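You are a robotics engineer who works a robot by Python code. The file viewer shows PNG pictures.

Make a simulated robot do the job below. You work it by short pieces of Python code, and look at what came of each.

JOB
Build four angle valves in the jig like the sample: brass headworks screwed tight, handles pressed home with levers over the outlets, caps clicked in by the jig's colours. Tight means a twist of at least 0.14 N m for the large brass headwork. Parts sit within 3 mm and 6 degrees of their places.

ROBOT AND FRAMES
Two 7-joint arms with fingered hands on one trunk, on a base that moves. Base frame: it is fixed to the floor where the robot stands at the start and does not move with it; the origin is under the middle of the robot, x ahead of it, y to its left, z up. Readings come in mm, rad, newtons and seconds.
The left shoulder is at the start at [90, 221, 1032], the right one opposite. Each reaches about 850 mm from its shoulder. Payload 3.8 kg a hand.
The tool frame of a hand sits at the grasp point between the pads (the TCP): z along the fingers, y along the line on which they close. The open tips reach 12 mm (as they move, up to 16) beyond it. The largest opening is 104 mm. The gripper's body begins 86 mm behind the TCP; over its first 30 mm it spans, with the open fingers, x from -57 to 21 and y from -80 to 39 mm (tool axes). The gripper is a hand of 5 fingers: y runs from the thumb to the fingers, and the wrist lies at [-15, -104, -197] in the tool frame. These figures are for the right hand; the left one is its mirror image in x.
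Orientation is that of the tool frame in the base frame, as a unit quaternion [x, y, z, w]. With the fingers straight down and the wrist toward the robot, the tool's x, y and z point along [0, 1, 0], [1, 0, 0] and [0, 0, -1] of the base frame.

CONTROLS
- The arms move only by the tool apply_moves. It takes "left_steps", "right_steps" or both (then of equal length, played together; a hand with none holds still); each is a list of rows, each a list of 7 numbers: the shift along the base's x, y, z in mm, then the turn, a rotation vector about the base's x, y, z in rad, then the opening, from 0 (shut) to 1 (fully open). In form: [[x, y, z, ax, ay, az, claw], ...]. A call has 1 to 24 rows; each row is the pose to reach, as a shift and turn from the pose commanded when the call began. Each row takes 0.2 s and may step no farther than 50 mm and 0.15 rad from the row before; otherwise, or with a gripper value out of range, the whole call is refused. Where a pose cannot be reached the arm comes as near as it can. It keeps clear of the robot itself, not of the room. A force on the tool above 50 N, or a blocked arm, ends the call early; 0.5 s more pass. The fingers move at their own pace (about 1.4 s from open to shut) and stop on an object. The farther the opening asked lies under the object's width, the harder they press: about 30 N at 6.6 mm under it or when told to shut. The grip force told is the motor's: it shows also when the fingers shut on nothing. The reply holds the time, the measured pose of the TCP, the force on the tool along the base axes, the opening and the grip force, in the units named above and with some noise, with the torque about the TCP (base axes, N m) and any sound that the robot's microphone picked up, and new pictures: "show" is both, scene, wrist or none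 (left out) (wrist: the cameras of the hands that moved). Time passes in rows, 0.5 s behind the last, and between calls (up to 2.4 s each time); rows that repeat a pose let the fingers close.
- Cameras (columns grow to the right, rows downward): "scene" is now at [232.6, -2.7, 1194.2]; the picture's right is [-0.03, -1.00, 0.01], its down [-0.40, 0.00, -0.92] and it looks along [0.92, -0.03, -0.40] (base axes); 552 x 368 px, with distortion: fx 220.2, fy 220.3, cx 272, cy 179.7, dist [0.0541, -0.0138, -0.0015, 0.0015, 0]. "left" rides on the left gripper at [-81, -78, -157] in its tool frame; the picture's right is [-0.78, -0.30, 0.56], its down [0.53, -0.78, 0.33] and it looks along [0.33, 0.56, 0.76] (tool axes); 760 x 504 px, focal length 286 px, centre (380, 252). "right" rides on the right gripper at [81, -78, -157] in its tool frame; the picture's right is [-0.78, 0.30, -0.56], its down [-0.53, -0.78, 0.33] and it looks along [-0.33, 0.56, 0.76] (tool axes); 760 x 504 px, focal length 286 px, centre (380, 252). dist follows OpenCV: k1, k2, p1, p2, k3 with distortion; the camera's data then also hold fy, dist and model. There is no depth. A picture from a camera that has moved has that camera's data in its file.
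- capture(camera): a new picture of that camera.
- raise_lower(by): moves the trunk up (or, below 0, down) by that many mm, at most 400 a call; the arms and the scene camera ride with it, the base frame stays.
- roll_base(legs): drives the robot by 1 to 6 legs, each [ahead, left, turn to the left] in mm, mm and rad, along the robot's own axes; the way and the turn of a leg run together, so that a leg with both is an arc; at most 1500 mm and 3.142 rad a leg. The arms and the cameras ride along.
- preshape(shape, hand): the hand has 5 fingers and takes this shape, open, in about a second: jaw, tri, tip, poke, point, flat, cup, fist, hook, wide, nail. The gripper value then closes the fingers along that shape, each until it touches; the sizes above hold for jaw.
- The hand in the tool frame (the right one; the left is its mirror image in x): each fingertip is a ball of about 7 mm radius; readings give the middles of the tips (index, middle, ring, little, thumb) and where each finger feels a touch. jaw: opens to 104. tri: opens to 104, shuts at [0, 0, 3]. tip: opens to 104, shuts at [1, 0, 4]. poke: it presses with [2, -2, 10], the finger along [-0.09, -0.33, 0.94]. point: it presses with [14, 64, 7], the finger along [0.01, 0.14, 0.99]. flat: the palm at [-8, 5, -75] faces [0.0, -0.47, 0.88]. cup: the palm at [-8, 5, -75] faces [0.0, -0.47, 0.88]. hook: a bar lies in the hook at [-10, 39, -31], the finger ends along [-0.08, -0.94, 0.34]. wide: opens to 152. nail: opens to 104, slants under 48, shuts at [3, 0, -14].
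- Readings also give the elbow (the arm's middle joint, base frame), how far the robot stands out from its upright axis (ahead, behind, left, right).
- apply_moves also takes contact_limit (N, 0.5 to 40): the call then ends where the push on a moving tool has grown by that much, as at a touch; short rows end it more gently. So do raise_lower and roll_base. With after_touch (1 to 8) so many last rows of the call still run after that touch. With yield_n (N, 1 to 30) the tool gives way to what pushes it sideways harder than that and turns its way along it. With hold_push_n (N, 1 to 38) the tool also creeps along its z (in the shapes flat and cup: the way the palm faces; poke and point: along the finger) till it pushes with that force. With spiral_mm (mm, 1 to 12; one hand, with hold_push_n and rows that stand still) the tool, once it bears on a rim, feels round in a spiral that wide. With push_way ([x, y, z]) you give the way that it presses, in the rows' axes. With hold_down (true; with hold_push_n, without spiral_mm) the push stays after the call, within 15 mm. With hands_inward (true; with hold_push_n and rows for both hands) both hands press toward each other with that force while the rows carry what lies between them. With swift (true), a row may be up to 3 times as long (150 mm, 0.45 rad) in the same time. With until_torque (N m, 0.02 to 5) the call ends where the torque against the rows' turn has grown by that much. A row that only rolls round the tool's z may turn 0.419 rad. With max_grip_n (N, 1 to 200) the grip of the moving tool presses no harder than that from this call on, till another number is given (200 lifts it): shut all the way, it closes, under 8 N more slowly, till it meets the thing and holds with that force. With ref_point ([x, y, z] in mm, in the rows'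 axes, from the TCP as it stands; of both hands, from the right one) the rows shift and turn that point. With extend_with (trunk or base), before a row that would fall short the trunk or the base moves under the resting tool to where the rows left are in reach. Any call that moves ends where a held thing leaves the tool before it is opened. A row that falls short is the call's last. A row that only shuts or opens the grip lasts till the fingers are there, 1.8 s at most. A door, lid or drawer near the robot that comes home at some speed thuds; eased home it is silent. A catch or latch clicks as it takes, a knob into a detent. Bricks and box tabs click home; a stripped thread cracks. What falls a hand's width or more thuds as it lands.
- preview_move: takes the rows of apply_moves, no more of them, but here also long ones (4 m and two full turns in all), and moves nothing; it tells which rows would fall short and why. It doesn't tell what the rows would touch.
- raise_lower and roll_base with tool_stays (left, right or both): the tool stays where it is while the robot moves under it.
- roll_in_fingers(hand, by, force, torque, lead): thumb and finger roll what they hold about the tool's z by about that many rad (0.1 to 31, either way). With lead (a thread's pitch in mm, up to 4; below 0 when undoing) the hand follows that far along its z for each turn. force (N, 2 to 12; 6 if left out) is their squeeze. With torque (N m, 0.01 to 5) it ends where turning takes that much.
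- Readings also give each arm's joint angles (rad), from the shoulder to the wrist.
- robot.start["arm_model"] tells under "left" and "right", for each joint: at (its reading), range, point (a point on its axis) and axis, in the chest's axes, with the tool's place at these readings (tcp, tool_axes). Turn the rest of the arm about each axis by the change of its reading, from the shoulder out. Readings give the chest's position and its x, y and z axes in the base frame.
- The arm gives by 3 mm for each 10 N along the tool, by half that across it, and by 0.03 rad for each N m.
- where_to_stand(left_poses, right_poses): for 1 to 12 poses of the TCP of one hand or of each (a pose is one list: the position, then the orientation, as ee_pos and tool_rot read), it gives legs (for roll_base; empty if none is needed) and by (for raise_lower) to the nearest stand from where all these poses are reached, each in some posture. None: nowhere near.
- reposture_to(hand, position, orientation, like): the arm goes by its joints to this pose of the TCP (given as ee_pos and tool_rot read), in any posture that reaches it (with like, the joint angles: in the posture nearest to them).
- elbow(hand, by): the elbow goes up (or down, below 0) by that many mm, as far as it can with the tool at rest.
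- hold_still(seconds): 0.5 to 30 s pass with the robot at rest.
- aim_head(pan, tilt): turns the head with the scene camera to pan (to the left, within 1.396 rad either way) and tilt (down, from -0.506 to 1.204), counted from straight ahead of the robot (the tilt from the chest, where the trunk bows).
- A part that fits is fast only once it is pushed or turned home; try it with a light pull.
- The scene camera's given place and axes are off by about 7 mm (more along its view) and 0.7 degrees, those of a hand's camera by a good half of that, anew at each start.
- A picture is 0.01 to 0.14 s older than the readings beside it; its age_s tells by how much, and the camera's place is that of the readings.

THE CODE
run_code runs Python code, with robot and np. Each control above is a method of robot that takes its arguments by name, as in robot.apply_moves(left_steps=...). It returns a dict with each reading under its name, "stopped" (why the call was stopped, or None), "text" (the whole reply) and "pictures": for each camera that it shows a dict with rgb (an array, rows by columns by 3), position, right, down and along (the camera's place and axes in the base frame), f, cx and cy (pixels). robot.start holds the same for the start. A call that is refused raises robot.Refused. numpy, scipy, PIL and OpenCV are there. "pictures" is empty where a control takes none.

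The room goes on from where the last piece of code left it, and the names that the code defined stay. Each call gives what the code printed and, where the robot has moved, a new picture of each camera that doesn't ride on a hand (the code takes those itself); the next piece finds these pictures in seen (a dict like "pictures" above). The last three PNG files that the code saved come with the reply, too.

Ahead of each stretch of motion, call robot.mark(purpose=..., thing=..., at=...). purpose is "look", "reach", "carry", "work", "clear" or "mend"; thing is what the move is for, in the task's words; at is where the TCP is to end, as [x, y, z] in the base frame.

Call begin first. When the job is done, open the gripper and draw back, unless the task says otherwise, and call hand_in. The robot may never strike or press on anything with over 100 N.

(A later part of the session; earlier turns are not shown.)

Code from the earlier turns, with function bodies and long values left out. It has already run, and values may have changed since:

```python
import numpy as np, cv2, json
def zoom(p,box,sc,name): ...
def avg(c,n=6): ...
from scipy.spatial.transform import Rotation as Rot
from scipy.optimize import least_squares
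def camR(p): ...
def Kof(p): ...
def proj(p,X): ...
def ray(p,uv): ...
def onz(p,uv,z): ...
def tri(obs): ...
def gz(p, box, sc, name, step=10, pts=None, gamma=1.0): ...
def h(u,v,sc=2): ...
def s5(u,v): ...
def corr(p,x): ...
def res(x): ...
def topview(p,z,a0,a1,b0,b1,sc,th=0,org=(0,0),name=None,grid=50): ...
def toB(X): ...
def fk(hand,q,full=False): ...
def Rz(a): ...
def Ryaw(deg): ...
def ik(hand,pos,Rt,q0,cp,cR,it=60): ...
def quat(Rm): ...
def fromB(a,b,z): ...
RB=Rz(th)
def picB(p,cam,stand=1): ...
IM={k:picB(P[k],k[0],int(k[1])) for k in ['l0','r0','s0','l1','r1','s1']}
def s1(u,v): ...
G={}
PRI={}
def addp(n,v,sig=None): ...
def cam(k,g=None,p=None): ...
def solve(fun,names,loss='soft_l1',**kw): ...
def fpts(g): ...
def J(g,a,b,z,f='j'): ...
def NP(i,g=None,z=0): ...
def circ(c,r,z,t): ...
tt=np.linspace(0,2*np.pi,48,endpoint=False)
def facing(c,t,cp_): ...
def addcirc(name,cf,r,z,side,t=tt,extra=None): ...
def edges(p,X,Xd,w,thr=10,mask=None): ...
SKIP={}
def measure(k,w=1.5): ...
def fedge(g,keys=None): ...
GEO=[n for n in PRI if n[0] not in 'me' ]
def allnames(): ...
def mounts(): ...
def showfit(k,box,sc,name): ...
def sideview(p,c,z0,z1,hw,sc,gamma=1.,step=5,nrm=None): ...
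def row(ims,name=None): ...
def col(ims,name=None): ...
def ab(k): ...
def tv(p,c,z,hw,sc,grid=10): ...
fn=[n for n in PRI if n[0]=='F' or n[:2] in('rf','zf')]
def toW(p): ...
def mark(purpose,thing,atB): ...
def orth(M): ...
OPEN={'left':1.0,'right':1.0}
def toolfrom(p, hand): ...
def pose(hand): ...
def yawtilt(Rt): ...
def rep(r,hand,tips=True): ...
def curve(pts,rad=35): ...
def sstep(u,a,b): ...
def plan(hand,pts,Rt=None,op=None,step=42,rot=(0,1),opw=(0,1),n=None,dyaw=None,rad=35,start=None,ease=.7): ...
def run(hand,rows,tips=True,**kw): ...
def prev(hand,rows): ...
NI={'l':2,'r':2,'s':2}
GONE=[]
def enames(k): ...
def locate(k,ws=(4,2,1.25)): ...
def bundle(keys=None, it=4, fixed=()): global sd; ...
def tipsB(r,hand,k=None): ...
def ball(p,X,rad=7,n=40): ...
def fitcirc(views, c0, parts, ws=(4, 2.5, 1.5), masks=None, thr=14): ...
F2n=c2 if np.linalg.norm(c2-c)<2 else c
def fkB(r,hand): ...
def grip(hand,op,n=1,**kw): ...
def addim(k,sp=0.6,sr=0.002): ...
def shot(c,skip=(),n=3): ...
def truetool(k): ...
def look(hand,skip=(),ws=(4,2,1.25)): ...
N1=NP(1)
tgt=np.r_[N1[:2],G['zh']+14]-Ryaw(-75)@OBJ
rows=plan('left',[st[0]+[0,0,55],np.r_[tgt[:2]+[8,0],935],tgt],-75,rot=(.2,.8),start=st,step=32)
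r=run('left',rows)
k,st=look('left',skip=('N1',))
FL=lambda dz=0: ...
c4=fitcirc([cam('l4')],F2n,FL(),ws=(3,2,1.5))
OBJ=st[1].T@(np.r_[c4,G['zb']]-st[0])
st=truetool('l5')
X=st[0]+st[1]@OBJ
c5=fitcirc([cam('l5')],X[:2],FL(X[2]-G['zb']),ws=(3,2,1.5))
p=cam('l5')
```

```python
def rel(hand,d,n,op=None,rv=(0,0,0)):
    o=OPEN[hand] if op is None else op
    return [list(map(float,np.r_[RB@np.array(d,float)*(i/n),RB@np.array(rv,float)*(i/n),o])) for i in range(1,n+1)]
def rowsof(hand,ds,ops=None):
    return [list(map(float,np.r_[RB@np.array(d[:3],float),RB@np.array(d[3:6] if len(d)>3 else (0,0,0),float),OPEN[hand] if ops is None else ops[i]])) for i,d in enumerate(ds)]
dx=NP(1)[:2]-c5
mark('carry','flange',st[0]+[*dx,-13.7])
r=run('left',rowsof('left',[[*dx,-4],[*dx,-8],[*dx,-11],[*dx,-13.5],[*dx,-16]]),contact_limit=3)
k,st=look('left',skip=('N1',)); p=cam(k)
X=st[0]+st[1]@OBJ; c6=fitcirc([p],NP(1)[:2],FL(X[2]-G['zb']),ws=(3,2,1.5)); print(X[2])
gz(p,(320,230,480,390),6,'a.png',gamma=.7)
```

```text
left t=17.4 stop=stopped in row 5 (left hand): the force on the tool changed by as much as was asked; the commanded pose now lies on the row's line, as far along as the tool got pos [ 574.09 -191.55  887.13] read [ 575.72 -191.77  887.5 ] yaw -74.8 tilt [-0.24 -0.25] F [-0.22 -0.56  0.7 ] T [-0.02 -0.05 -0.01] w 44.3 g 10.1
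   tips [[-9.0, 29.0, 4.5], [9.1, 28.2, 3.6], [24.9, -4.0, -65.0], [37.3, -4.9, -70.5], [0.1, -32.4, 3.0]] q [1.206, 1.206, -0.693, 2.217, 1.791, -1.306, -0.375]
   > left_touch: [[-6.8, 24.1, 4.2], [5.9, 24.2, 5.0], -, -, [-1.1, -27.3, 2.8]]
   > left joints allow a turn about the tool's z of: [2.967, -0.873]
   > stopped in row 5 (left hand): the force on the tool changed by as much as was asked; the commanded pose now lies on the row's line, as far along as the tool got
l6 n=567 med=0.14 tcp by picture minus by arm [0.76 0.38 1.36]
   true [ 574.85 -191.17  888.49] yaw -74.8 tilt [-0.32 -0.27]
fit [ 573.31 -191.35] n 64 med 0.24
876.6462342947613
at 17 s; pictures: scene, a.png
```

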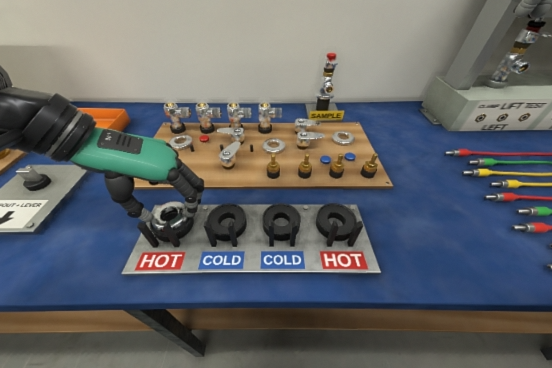

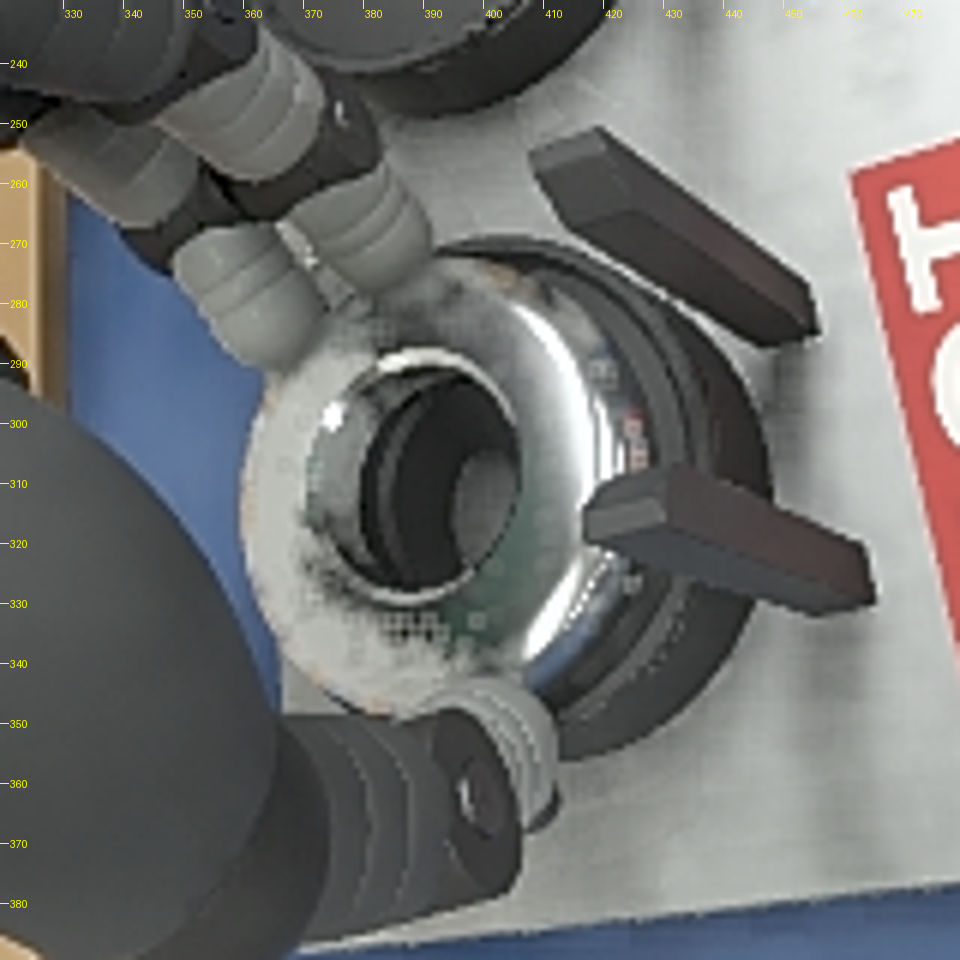

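```python
dx=NP(1)[:2]-c6
mark('carry','flange',st[0]+[*dx,-1])
r=run('left',rowsof('left',[[*dx,0],[*dx,-1.5],[*dx,-3]]),contact_limit=3)
k,st=look('left',skip=('N1',)); p=cam(k); print(fkB(r,'left'))
X=st[0]+st[1]@OBJ; c6=fitcirc([p],NP(1)[:2],FL(X[2]-G['zb']),ws=(3,2,1.5)); print(X[2],c6-NP(1)[:2])
gz(p,(320,230,480,390),6,'a.png',gamma=.7)
```

```text
left t=18.6 stop=stopped in row 3 (left hand): the force on the tool changed by as much as was asked; the commanded pose now lies on the row's line, as far along as the tool got pos [ 570.27 -193.    887.29] read [ 573.58 -191.99  885.6 ] yaw -74.8 tilt [-0.32 -0.36] F [-0.11  0.26  2.4 ] T [-0.04 -0.05  0.01] w 44.3 g 10.2
   tips [[-9.0, 29.0, 4.5], [9.3, 27.2, 2.8], [24.9, -4.0, -65.0], [37.3, -4.9, -70.5], [0.1, -32.4, 3.0]] q [1.203, 1.211, -0.691, 2.227, 1.791, -1.3, -0.368]
   > left_touch: [[-6.6, 24.0, 4.1], [7.2, 23.4, 6.2], -, -, [-1.3, -26.4, 3.2]]
   > left joints allow a turn about the tool's z of: [2.967, -0.873]
   > stopped in row 3 (left hand): the force on the tool changed by as much as was asked; the commanded pose now lies on the row's line, as far along as the tool got
l7 n=568 med=0.15 tcp by picture minus by arm [1.7  0.82 1.11]
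   true [ 571.97 -192.19  888.4 ] yaw -74.8 tilt [-0.32 -0.28]
[ 572.31 -192.4   887.62]
fit [ 570.48 -192.34] n 60 med 0.18
876.5562490096335 [-0.66 -0.75]
at 19 s; pictures: scene, a.png
```

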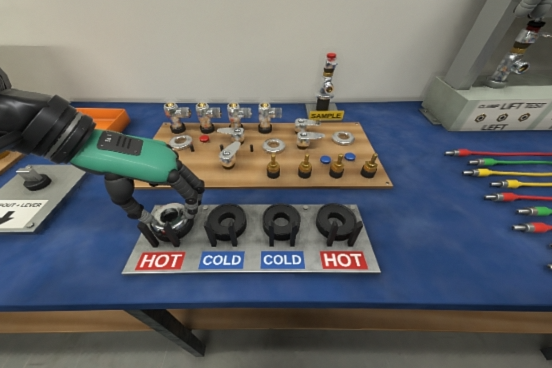

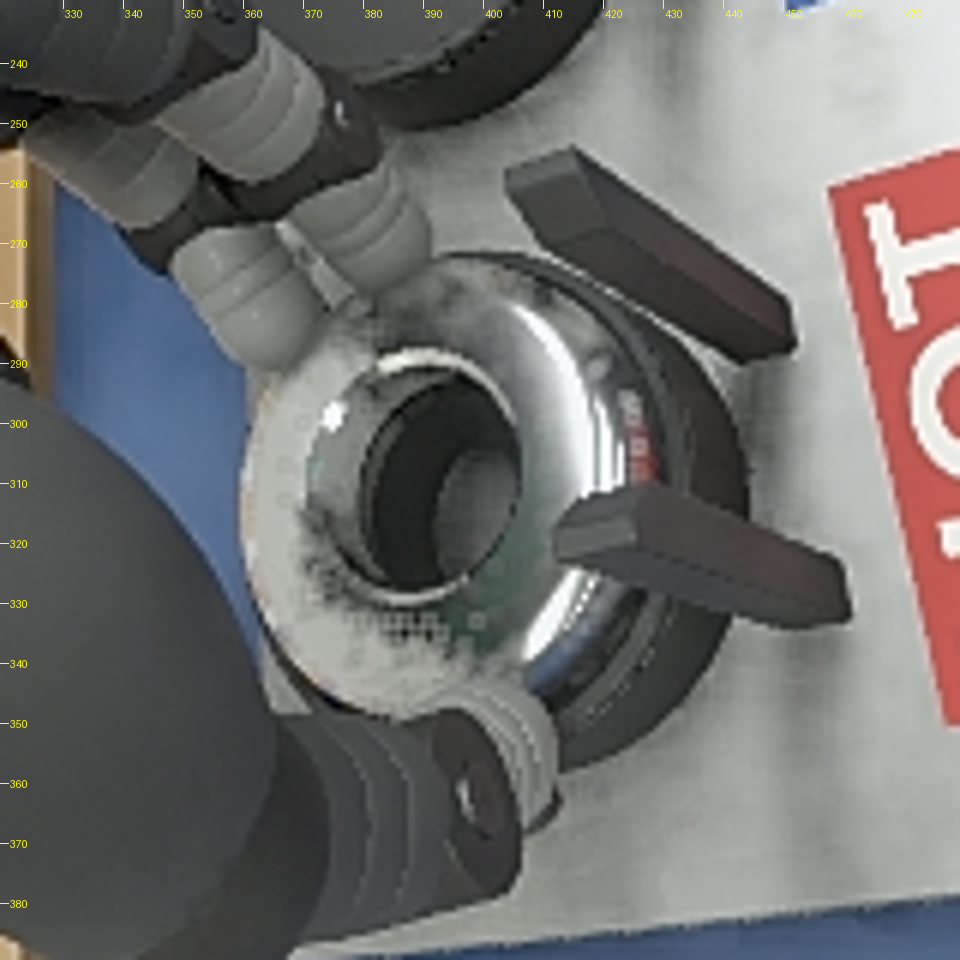

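```python
mark('clear','flange',st[0]+[0,0,2])
r=run('left',rowsof('left',[[0.3,0.4,0.5],[0.3,0.4,0.8],[0.3,0.4,1.5]],[.56,.6,.6]))
k,st=look('left',skip=('N1',)); p=cam(k)
c6=fitcirc([p],NP(1)[:2],FL(G['zh']-G['zb']),ws=(3,2,1.5)); print(c6-NP(1)[:2])
dz=G['zh']-G['zb']
gz(p,(320,230,480,390),6,'a.png',gamma=.7,pts=np.concatenate([proj(p,circ(NP(1),G['rfh'],G['zfh']+dz,tt)),proj(p,circ(NP(1),G['ro'],G['zo'],tt))]))
```

```text
left t=20.6 stop=None pos [ 570.89 -190.95  889.29] read [ 572.73 -191.43  889.  ] yaw -74.9 tilt [-0.37 -0.14] F [ 0.11  0.28 -0.2 ] T [-0.01 -0.05  0.01] w 62.8 g 0.0
   tips [[-9.2, 38.1, 3.8], [9.2, 37.9, 4.2], [24.8, -7.6, -55.9], [36.6, -7.3, -61.8], [0.2, -39.0, 3.3]] q [1.203, 1.216, -0.688, 2.227, 1.798, -1.304, -0.374]
   > left joints allow a turn about the tool's z of: [2.967, -0.873]
l8 n=566 med=0.15 tcp by picture minus by arm [ 0.65 -0.09  0.37]
   true [ 571.54 -191.04  889.66] yaw -74.9 tilt [-0.38 -0.18]
fit [ 571.37 -191.74] n 70 med 0.21
[ 0.22 -0.14]
at 21 s; pictures: scene, a.png
```

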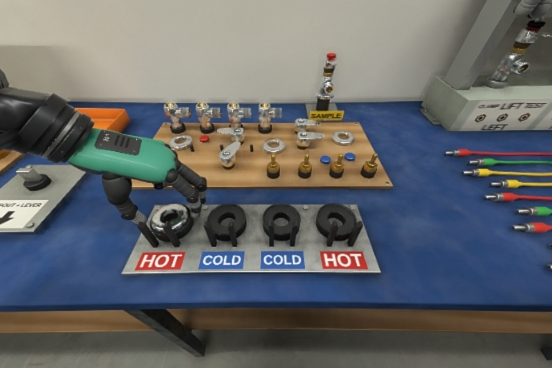

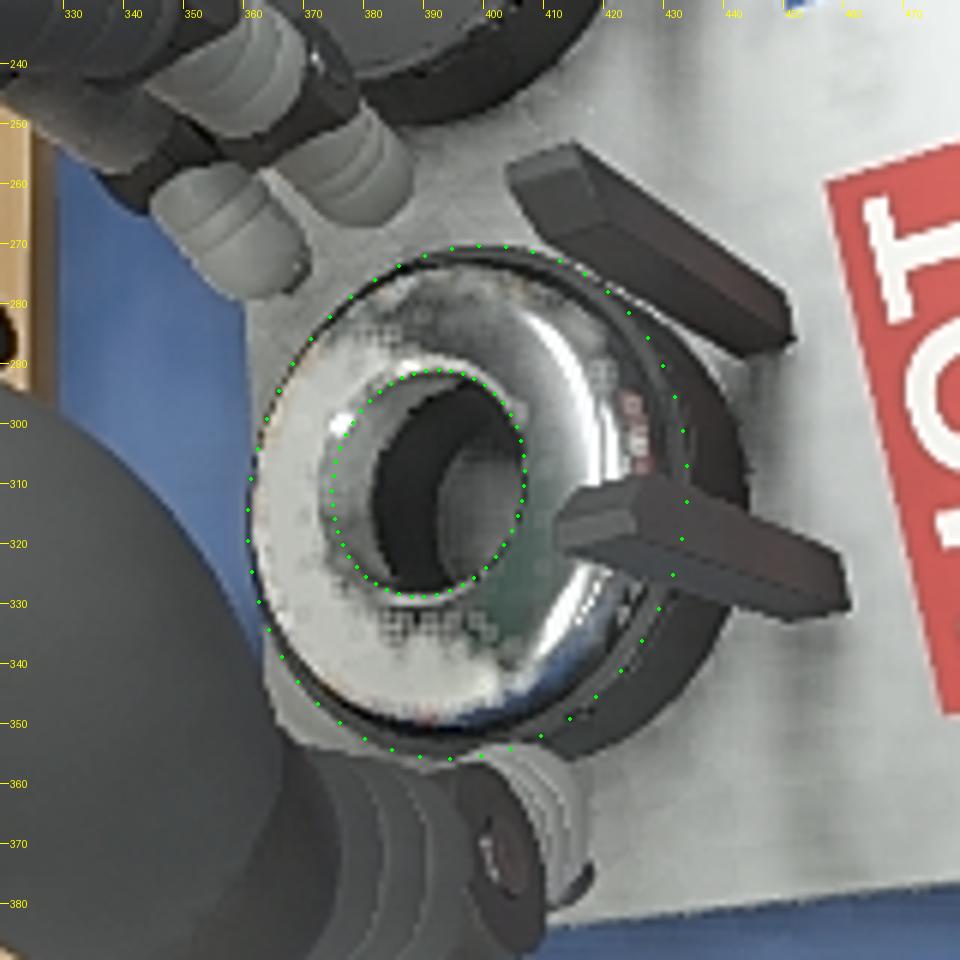

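```python
GONE+=['N1h']
col([row([tv(cam(k),ab(n),G['zbt'],45,5) for k,n in [('l1','B2'),('l1','B3'),('l1','B4')]]),row([sideview(cam(k),ab(n),845,945,45,5) for k,n in [('l3','B2'),('l3','B3'),('l2','B4')]])],'a.png')
gz(IM['l3'],(260,20,420,200),7,'b.png')
print([ab('B%d'%i) for i in range(1,5)])
```

```text
[array([ 851.05, -117.2 ]), array([ 850.67, -189.03]), array([ 850.27, -260.81]), array([ 849.87, -332.57])]
at 21 s; pictures: a.png, b.png
```

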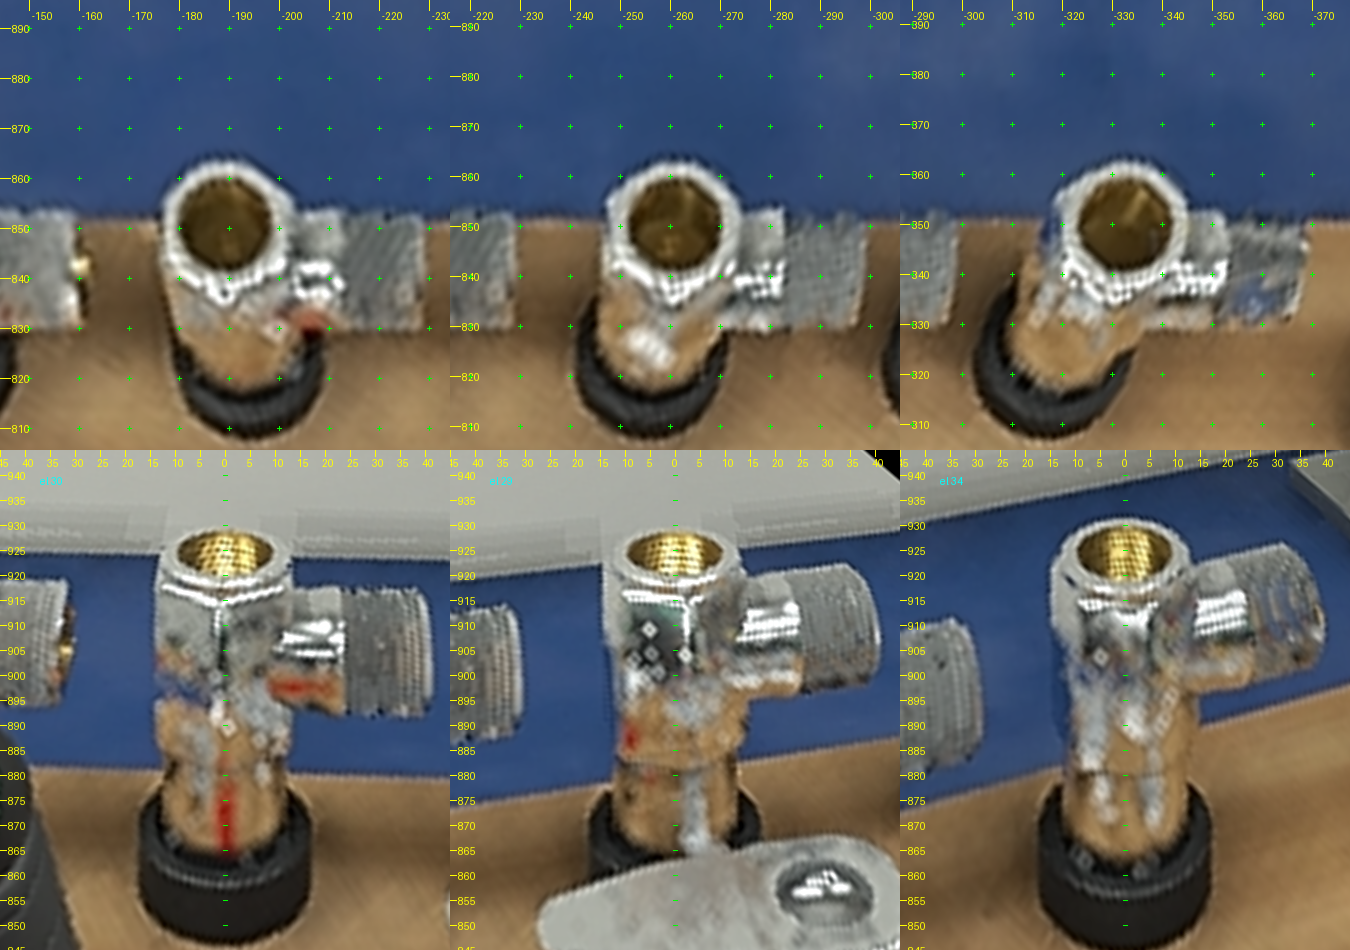

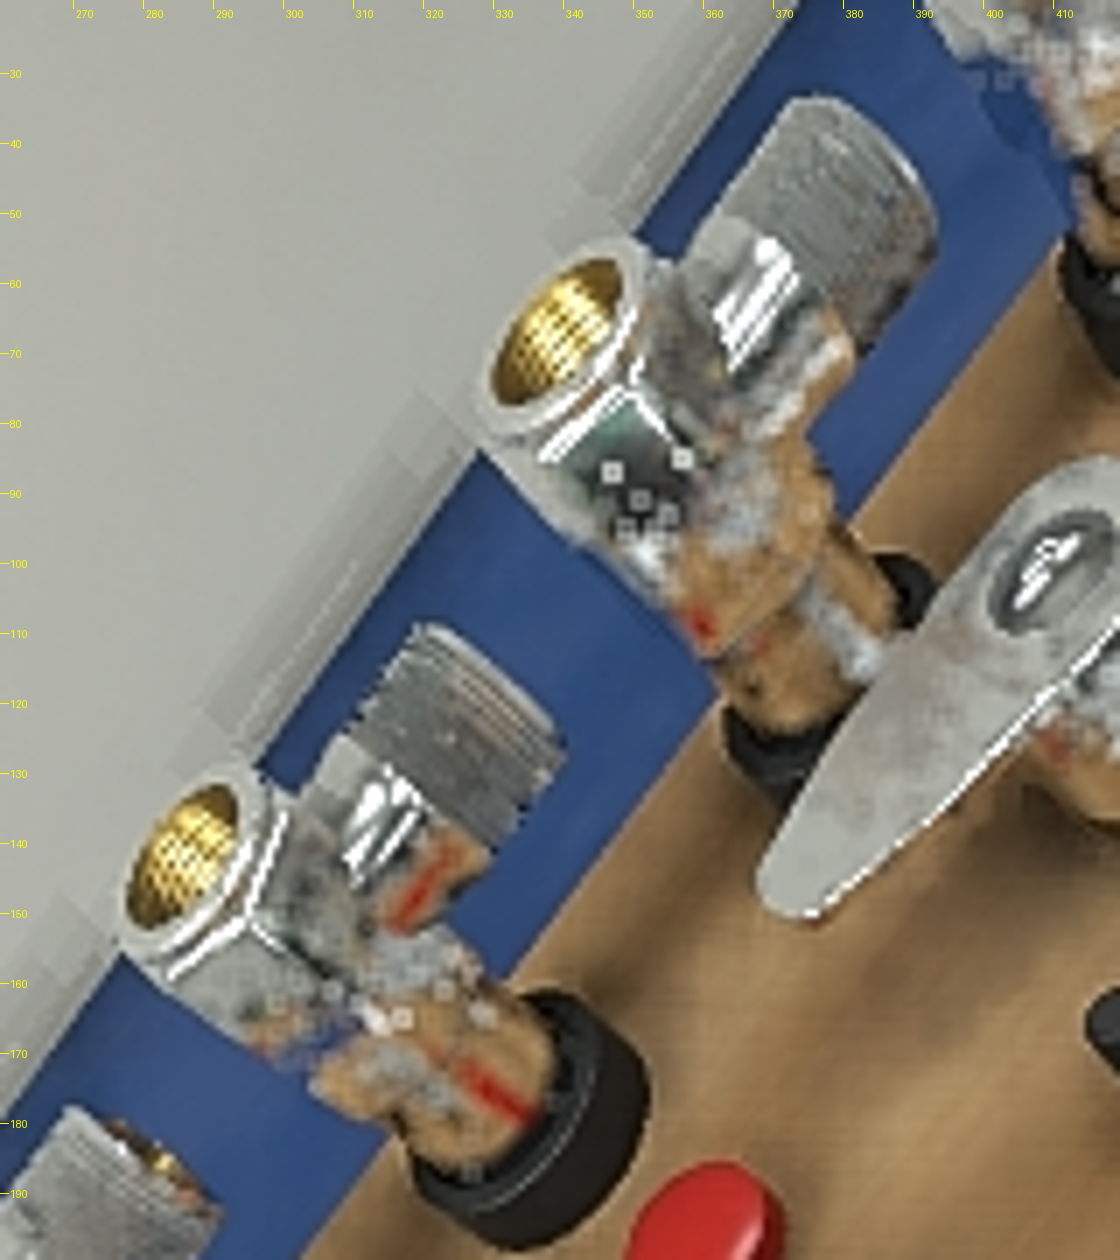

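```python
B=ab('B1'); tgt=np.r_[B,946]
rows=plan('left',[st[0]+[0,0,65],np.r_[B-[25,5],968],tgt],0,.45,rot=(.2,.9),opw=(.25,.7),start=st,step=44); prev('left',rows)
mark('reach','valve body',tgt); r=run('left',rows); print(fkB(r,'left'))
k,st=look('left'); showfit(k,(0,0,760,504),2,'a.png')
```

```text
preview: 17 every row is in reach
left fingertips at the last pose, as now bent (base frame): [[873.0, 215.0, 942.0], [866.0, 232.0, 942.0], [819.0, 229.0, 1002.0], [814.0, 239.0, 1008.0], [798.0, 195.0, 943.0]]
left t=24.6 stop=None pos [ 850.96 -117.21  945.56] read [ 851.83 -115.67  945.6 ] yaw -0.3 tilt [0.05 0.07] F [-0.07 -0.19  0.  ] T [ 0.01 -0.02  0.02] w 47.3 g 0.1
   tips [[-8.4, 30.1, 3.7], [8.0, 30.7, 3.9], [24.8, -7.6, -55.9], [36.6, -7.3, -61.8], [-0.7, -31.3, 3.2]] q [1.679, 0.675, -0.965, 1.347, 0.967, -1.457, 0.515]
   > left joints allow a turn about the tool's z of: [1.222, -1.571]
[ 853.51 -116.35  945.41]
l9 n=193 med=0.23 tcp by picture minus by arm [ 1.71 -0.8   0.94]
   true [ 852.67 -118.    946.51] yaw -0.3 tilt [0.18 0.21]
at 25 s; pictures: scene, a.png
```

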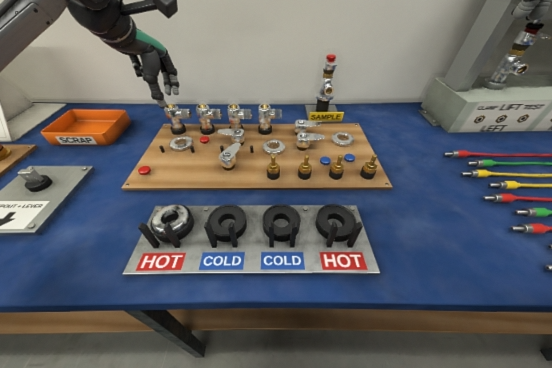

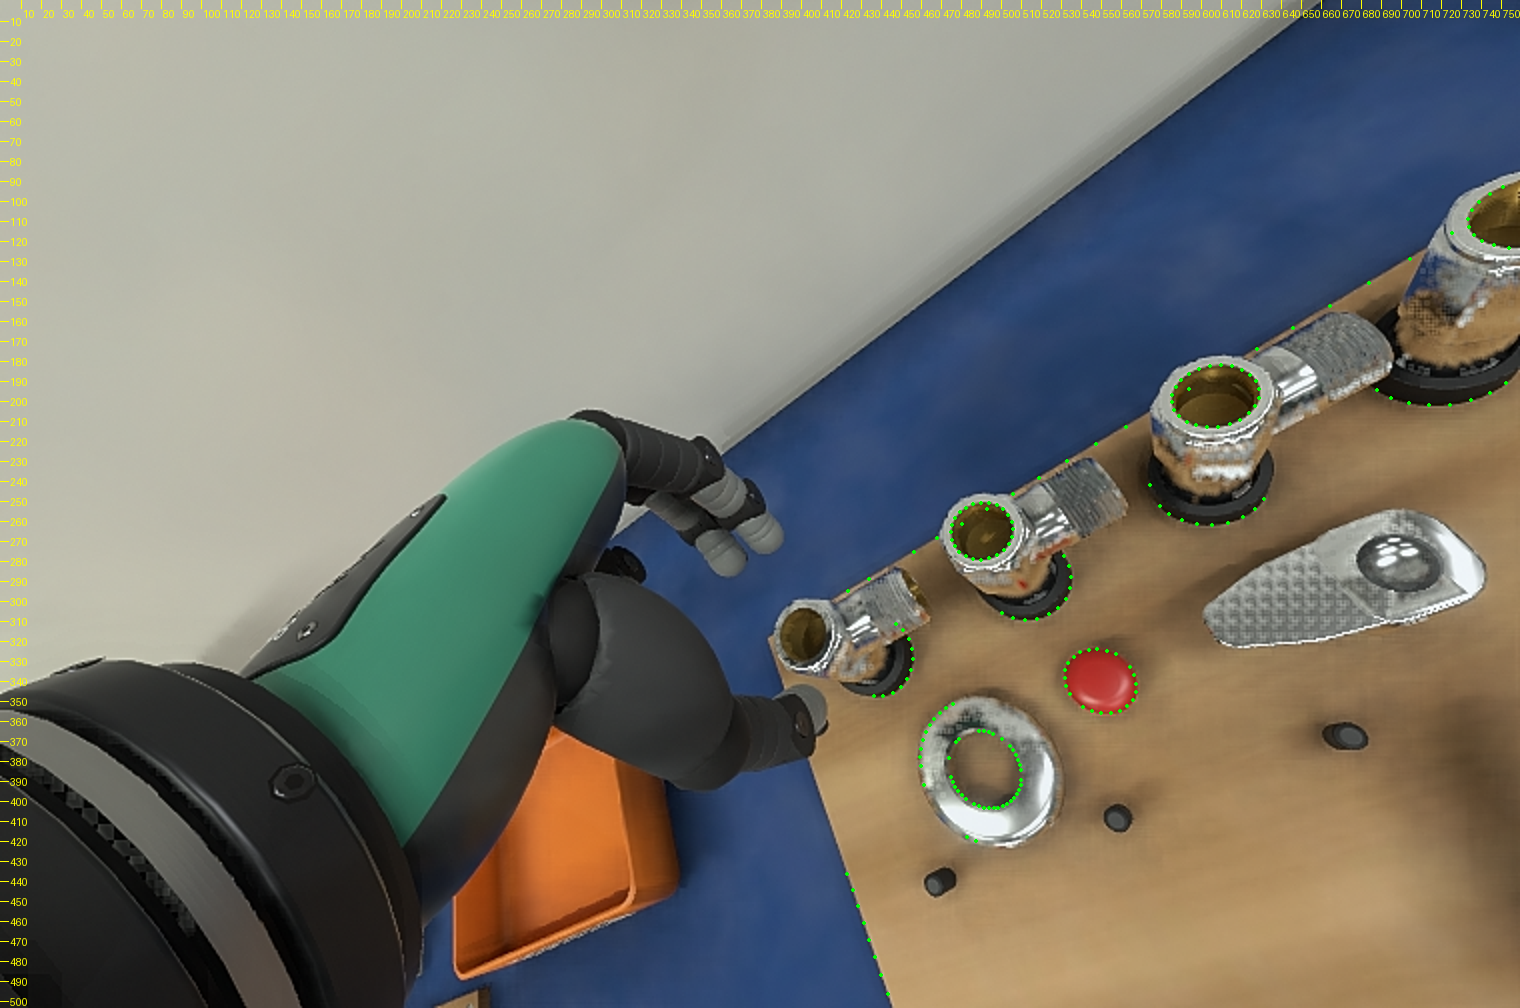

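```python
tgt=np.r_[B-[1,0],920]
mark('reach','valve body',tgt)
rows=plan('left',[tgt],0,start=st,step=12); rows.append(rows[-1][:6]+[0.0])
r=run('left',rows,max_grip_n=15)
k,st=look('left',skip=('B1',)); p=cam(k); kg=k
cb=fitcirc([p],B,[(G['rbh'],G['zbt'],'all')],ws=(3,2,1.5)); print(cb-B)
gz(p,(330,240,470,380),7,'a.png',pts=proj(p,circ(cb,G['rbh'],G['zbt'],tt)))
```

```text
left t=27.1 stop=None pos [ 850.99 -118.82  919.37] read [ 851.42 -118.3   919.1 ] yaw 0.2 tilt [0.11 0.15] F [ 0.11 -0.26  0.2 ] T [-0.03  0.02  0.02] w 22.1 g 11.0
   tips [[-9.4, 15.4, 4.0], [8.8, 16.5, 4.0], [24.6, -6.8, -56.6], [36.0, -7.4, -63.2], [-0.5, -19.0, 2.7]] q [1.625, 0.693, -0.97, 1.384, 0.941, -1.422, 0.55]
   > left_touch: [[-7.0, 12.3, 3.9], [6.5, 12.5, 4.4], -, -, [0.1, -15.3, 3.6]]
   > left joints allow a turn about the tool's z of: [1.222, -1.571]
l10 n=169 med=0.28 tcp by picture minus by arm [ 0.51 -0.72 -0.85]
   true [ 851.51 -119.54  918.52] yaw 0.2 tilt [0.11 0.22]
fit [ 850.88 -116.8 ] n 49 med 0.21
[-0.17  0.4 ]
at 27 s; pictures: scene, a.png
```

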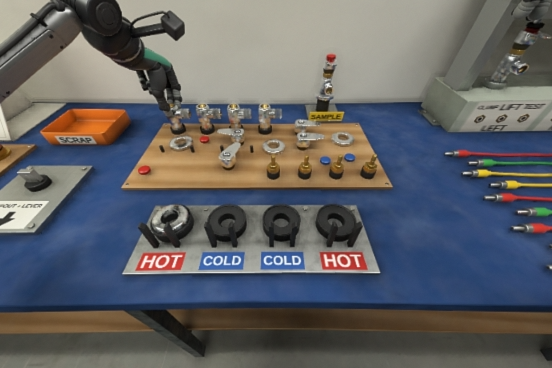

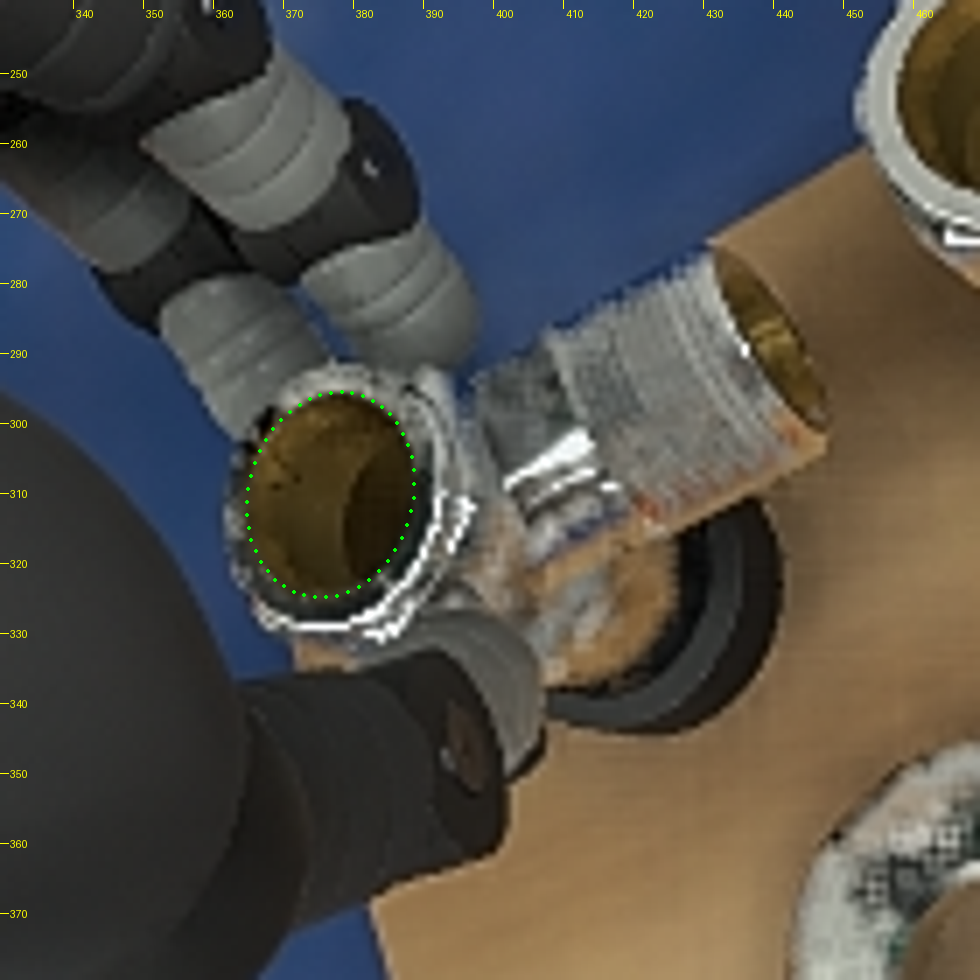

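```python
OBJ=st[1].T@(np.r_[cb,G['zb']]-st[0]); OBJR=st[1].T@np.eye(3); print(OBJ)
Rp=Rz(np.radians(-90)+G['jy']-G['by'])@st[1]
tgt=np.r_[NP(1)[:2],891]-Rp@OBJ; print(tgt)
rows=plan('left',[st[0]+[0,0,52],np.r_[tgt[:2]+[10,3],970],tgt],Rp,rot=(.2,.9),start=st,step=36,rad=24); prev('left',rows)
mark('carry','valve body',tgt); r=run('left',rows); print(fkB(r,'left'))
k,st=look('left',skip=('N1','B1zbt')); GONE.append('B1zbt')
row([gz(IM[kg],(330,240,480,380),5,None),gz(IM[k],(330,240,480,380),5,None)],'a.png')
```

```text
[ 2.52 -0.73 59.47]
[ 568.4  -192.22  950.46]
preview: 20 every row is in reach
left fingertips at the last pose, as now bent (base frame): [[594.0, 19.0, 947.0], [611.0, 23.0, 947.0], [617.0, 52.0, 1008.0], [626.0, 57.0, 1014.0], [589.0, 55.0, 948.0]]
left t=31.6 stop=None pos [ 566.24 -190.52  953.23] read [ 567.27 -189.46  951.7 ] yaw -89.8 tilt [0.09 0.37] F [ 0.6   0.95 -1.5 ] T [ 0.01 -0.03  0.02] w 18.1 g 15.0
   tips [[-8.9, 13.9, 4.6], [9.3, 16.9, 2.7], [25.0, -4.2, -64.3], [37.5, -5.6, -69.7], [-0.4, -19.2, 2.3]] q [1.351, 1.052, -0.621, 2.091, 1.957, -1.58, -0.524]
   > left_touch: [[-5.7, 9.5, 3.9], [8.0, 12.7, 3.0], -, -, [1.1, -13.5, 3.3]]
   > left joints allow a turn about the tool's z of: [2.443, -3.665]
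[ 565.8  -189.37  952.12]
l11 n=525 med=0.10 tcp by picture minus by arm [ 0.74  1.24 -0.73]
   true [ 566.98 -189.28  952.51] yaw -89.8 tilt [0.14 0.32]
at 32 s; pictures: scene, a.png
```

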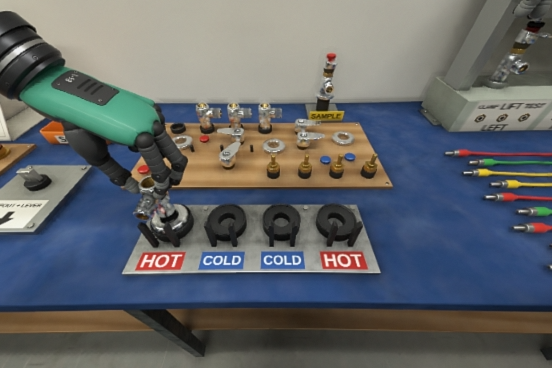

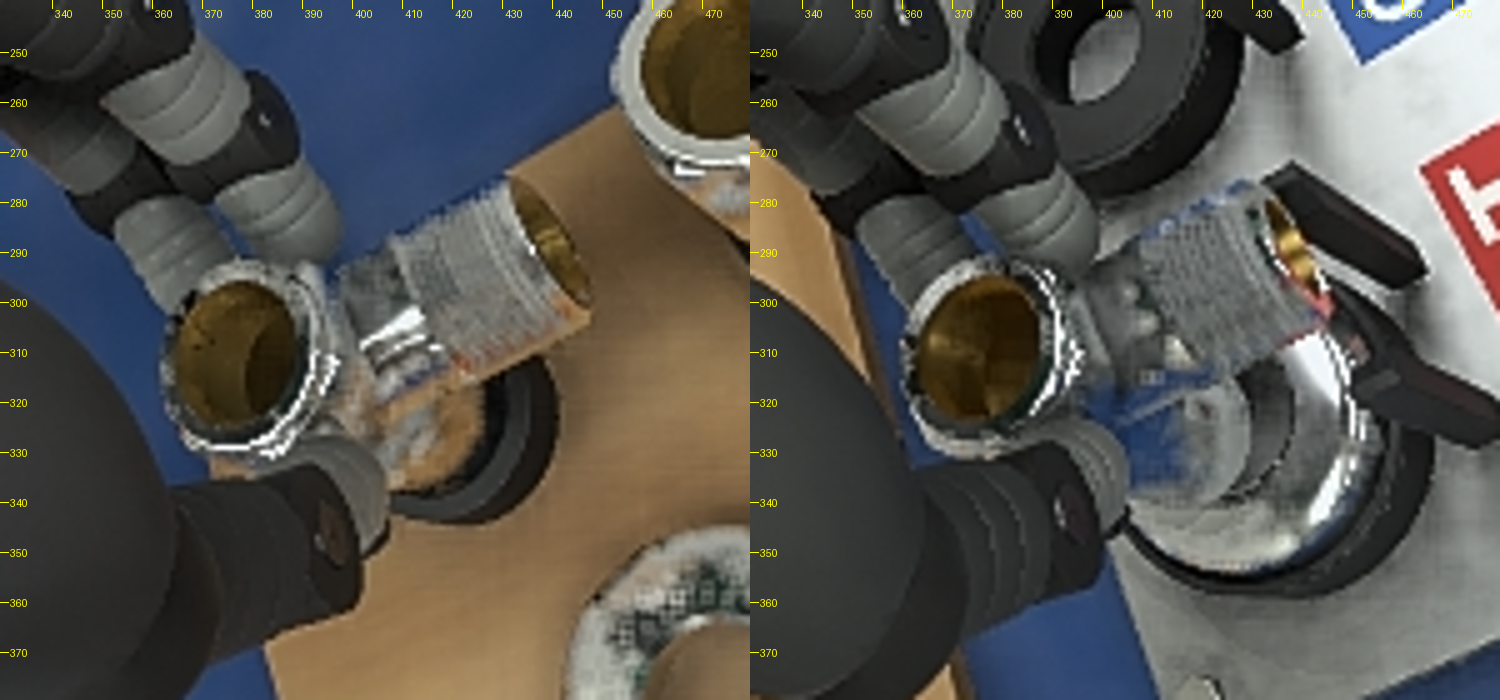

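```python
EST={'left':np.array([566.2,-189.27,952.0]),'right':truetool('r1')[0]}
def run(hand,rows,tips=True,**kw):
    e0=EST[hand].copy()
    r=robot.apply_moves(**{hand+'_steps':rows},**kw); OPEN[hand]=rows[-1][6]; p,_=rep(r,hand,tips)
    D=np.array([np.zeros(3)]+[RB.T@np.array(x[:3]) for x in rows])+e0
    if r['stopped'] or 'hold_push_n' in kw or 'yield_n' in kw:
        m=(p+fkB(r,hand))/2; S_=np.concatenate([np.linspace(D[i],D[i+1],20) for i in range(len(D)-1)]); EST[hand]=S_[np.linalg.norm(S_-m,axis=1).argmin()].copy()
        if 'hold_push_n' in kw: EST[hand][2]=m[2]
    else: EST[hand]=D[-1]
    print('   fk',fkB(r,hand),'expected',EST[hand]); return r
def look(hand,skip=(),ws=(4,2,1.25),gain=.4):
    k=shot(hand,skip); locate(k,ws); t,Rt=truetool(k); y,tl=yawtilt(Rt); print('   true',t,'yaw %.1f'%y,'tilt',tl,'dev',t-EST[hand])
    EST[hand]=EST[hand]+gain*(t-EST[hand]); return k,(t,Rt)
def S0(hand,st): return (EST[hand].copy(),st[1])
HB=G['zbt']-G['zb']
def bodycurves(x,base):
    # x: shift of the top (2), tilt (2), yaw, dz ; base: (top centre, rotation; outlet along -y of rotation)
    top=base[0]+[x[0],x[1],x[5]]; Rm=Rot.from_rotvec([x[2],x[3],x[4]]).as_matrix()@base[1]
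    return top,Rm
def bodypts(top,Rm,name,t):
    o=np.zeros_like(t)
    if name=='top': Lc_=np.stack([G['rbh']*np.cos(t),G['rbh']*np.sin(t),o],-1)
    if name=='bot': Lc_=np.stack([12*np.cos(t),12*np.sin(t),o-HB+.7],-1)
    if name=='out': Lc_=np.stack([OUTR*np.cos(t),o-OUTL,-OUTZ+OUTR*np.sin(t)],-1)
    if name=='outi': Lc_=np.stack([8*np.cos(t),o-OUTL,-OUTZ+8*np.sin(t)],-1)
    return top+Lc_@Rm.T
OUTR,OUTL,OUTZ=10.5,41,19.5
baseg=(np.r_[cb,G['zbt']],Rz(G['by']))
stg=truetool(kg); D=st[1]@stg[1].T; base=(st[0]+D@(baseg[0]-stg[0]),D@baseg[1])
def showbody(k,b,sc=5,box=(330,240,480,380)):
    p=cam(k); return gz(p,box,sc,None,pts=np.concatenate([proj(p,bodypts(*b,n,tt)) for n in ['top','bot','out','outi']]))
row([showbody(kg,baseg,7,(350,260,460,360)),showbody(k,base,7,(350,260,460,360))],'a.png')
```

```text
at 32 s; pictures: a.png
```

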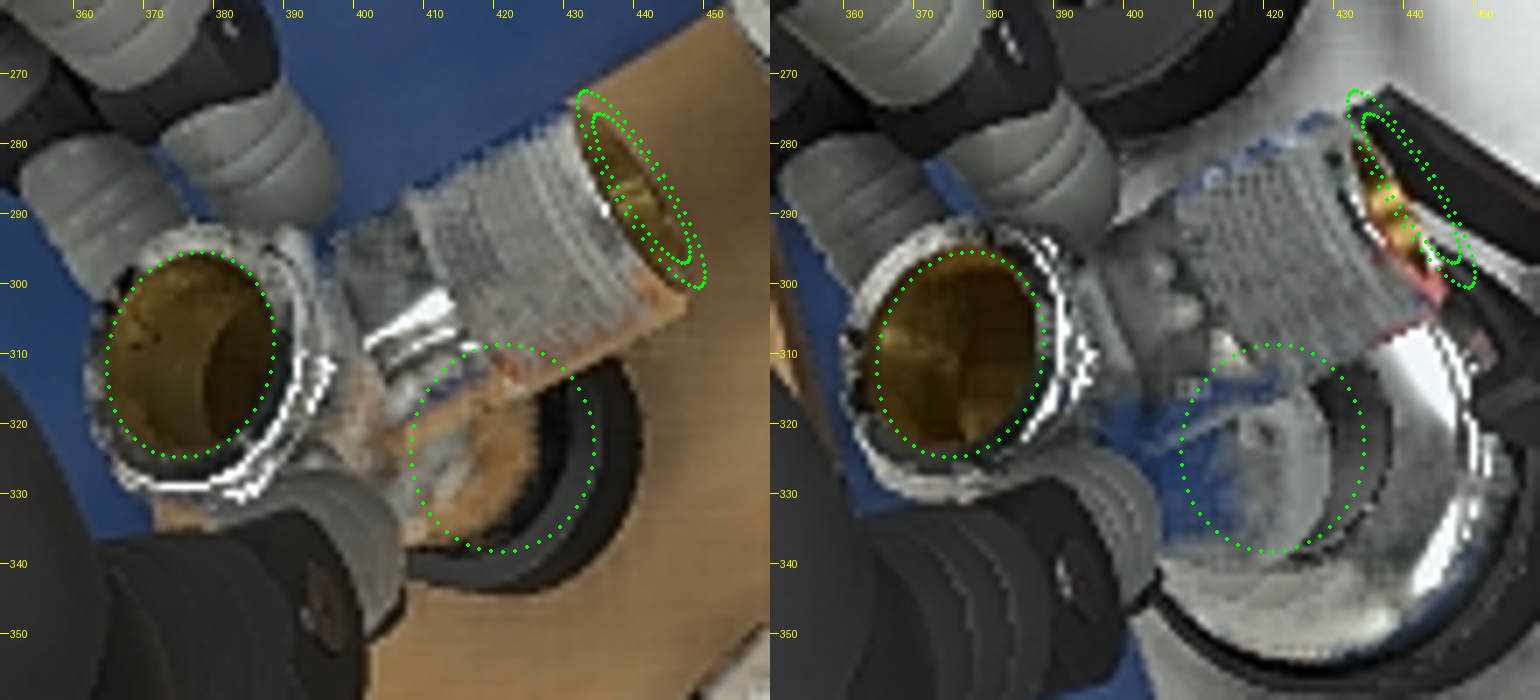

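```python
BM=dict(ol=39.5,oz=19.5,orad=11.0,oi=8.0,sr=12.0,ch=0.7)
def cylsil(p,A,B_,rad,sg,t):
    ax=(B_-A)/np.linalg.norm(B_-A); d=p['position']-A; d=d-ax*(d@ax); Ld=np.linalg.norm(d); d/=Ld; e=np.cross(ax,d); c_=rad/Ld
    return A+np.outer(t,B_-A)+rad*(c_*d+sg*np.sqrt(1-c_*c_)*e)
def bodypts(top,Rm,name,t,p=None,m=None):
    m=m or BM; o=np.zeros_like(t); W=lambda x:top+np.array(x,float)@Rm.T
    if name=='top': return W(np.stack([G['rbh']*np.cos(t),G['rbh']*np.sin(t),o],-1))
    if name=='bot': return W(np.stack([m['sr']*np.cos(t),m['sr']*np.sin(t),o-HB+m['ch']],-1))
    if name=='outi': return W(np.stack([m['oi']*np.cos(t),o-m['ol'],-m['oz']+m['oi']*np.sin(t)],-1))
    if name[:2]=='os': return cylsil(p,W([0,-25,-m['oz']]),W([0,-37,-m['oz']]),m['orad'],1 if name[2]=='+' else -1,t)
    if name[:2]=='ss': return cylsil(p,W([0,0,-40]),W([0,0,-HB+3]),m['sr'],1 if name[2]=='+' else -1,t)
def bodyobs(p,b,names,w,thr=12):
    out=[]
    for n in names:
        t=np.linspace(0,1,10) if n[1]=='s' else tt
        if n=='outi' and (p['position']-bodypts(*b,n,tt).mean(0))@(-b[1][:,1])<25: continue
        if n=='bot':
            X=bodypts(*b,n,t); d=p['position']-X.mean(0); t=t[((X-X.mean(0))@d>0)&((X-X.mean(0))@b[1][:,1]>-9)]
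        uv,nn,ok=edges(p,bodypts(*b,n,t,p),bodypts(*b,n,t+1e-3,p),w,thr); out.append((n,t[ok],uv[ok],nn[ok]))
    return out
def bodyres(p,b,obs,m=None): return np.concatenate([((proj(p,bodypts(*b,n,t,p,m))-uv)*nn).sum(1) for n,t,uv,nn in obs if len(t)])
views=[('l9','B1'),('l9','B2'),('l9','B3'),('l10','B1'),('l3','B2'),('l3','B3'),('l2','B3'),('l2','B4'),('r1','B3'),('r1','B4')]
for w in (3,2,1.5):
    OB=[(cam(k_),(np.r_[ab(n),G['zbt']],Rz(G['by']))) for k_,n in views]; OB=[(p_,b,bodyobs(p_,b,['outi','os+','os-'],w)) for p_,b in OB]
    ks_=['ol','oz','orad','oi']
    o=least_squares(lambda x:np.concatenate([bodyres(p_,(b[0],Rz(x[4])@b[1]),ob,{**BM,**dict(zip(ks_,x))}) for p_,b,ob in OB]),[BM[n] for n in ks_]+[0],loss='cauchy',f_scale=.5)
    BM.update(zip(ks_,o.x)); print(o.x,np.median(abs(o.fun)))
def fitbody(k,base,names=('top','bot','outi','os+','os-'),ws=(5,3,2,1.5),x0=None):
    p=cam(k); x=np.zeros(6) if x0 is None else np.array(x0,float)
    for w in ws:
        ob=bodyobs(p,bodycurves(x,base),names,w)
        o=least_squares(lambda x:np.r_[bodyres(p,bodycurves(x,base),ob),x[5]/.5,x[2:5]*5],x,loss='cauchy',f_scale=.5,x_scale=[1,1,.02,.02,.02,1]); x=o.x
    b=bodycurves(x,base); bot=b[0]-HB*b[1][:,2]
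    print('body top',b[0],'bottom',bot,'axis lean deg',np.degrees(b[1][:2,2]),'outlet dir %.1f'%(np.degrees(np.arctan2(-b[1][1,1],-b[1][0,1]))%360),'med %.2f'%np.median(abs(o.fun)))
    return b
def showbody(k,b,sc=7,box=(350,260,460,360)):
    p=cam(k); return gz(p,box,sc,None,pts=np.concatenate([proj(p,bodypts(*b,n,np.linspace(0,1,8) if n[1]=='s' else tt,p)) for n in ['top','bot','outi','os+','os-','ss+','ss-']]))
b0=fitbody(kg,baseg,names=('top','outi','os+','os-'),ws=(2,1.5))
b1=fitbody(k,base,x0=[0,1,0,-.04,0,0],ws=(3,2,1.5))
row([showbody(kg,b0),showbody(k,b1)],'a.png'); print(NP(1))
ks=shot('scene',skip=('N1','B1')); locate(ks); showbody(ks,b1,12,(120,165,210,255)).save('b.png')
```

```text
[39.44 18.81 11.36  8.17  0.  ] 0.4061948664697126
[39.43 18.84 11.37  8.2   0.  ] 0.35334092877359735
[39.52 18.76 11.34  8.54 -0.  ] 0.28661045971692545
body top [ 850.29 -117.26  925.4 ] bottom [ 851.93 -118.94  860.  ] axis lean deg [-1.43  1.47] outlet dir 267.4 med 0.23
body top [ 569.2  -187.74  958.65] bottom [ 574.79 -187.79  893.45] axis lean deg [-4.9   0.04] outlet dir 182.6 med 0.34
[ 571.14 -191.59    0.  ]
s3 n=952 med=0.16
at 32 s; pictures: a.png, b.png
```

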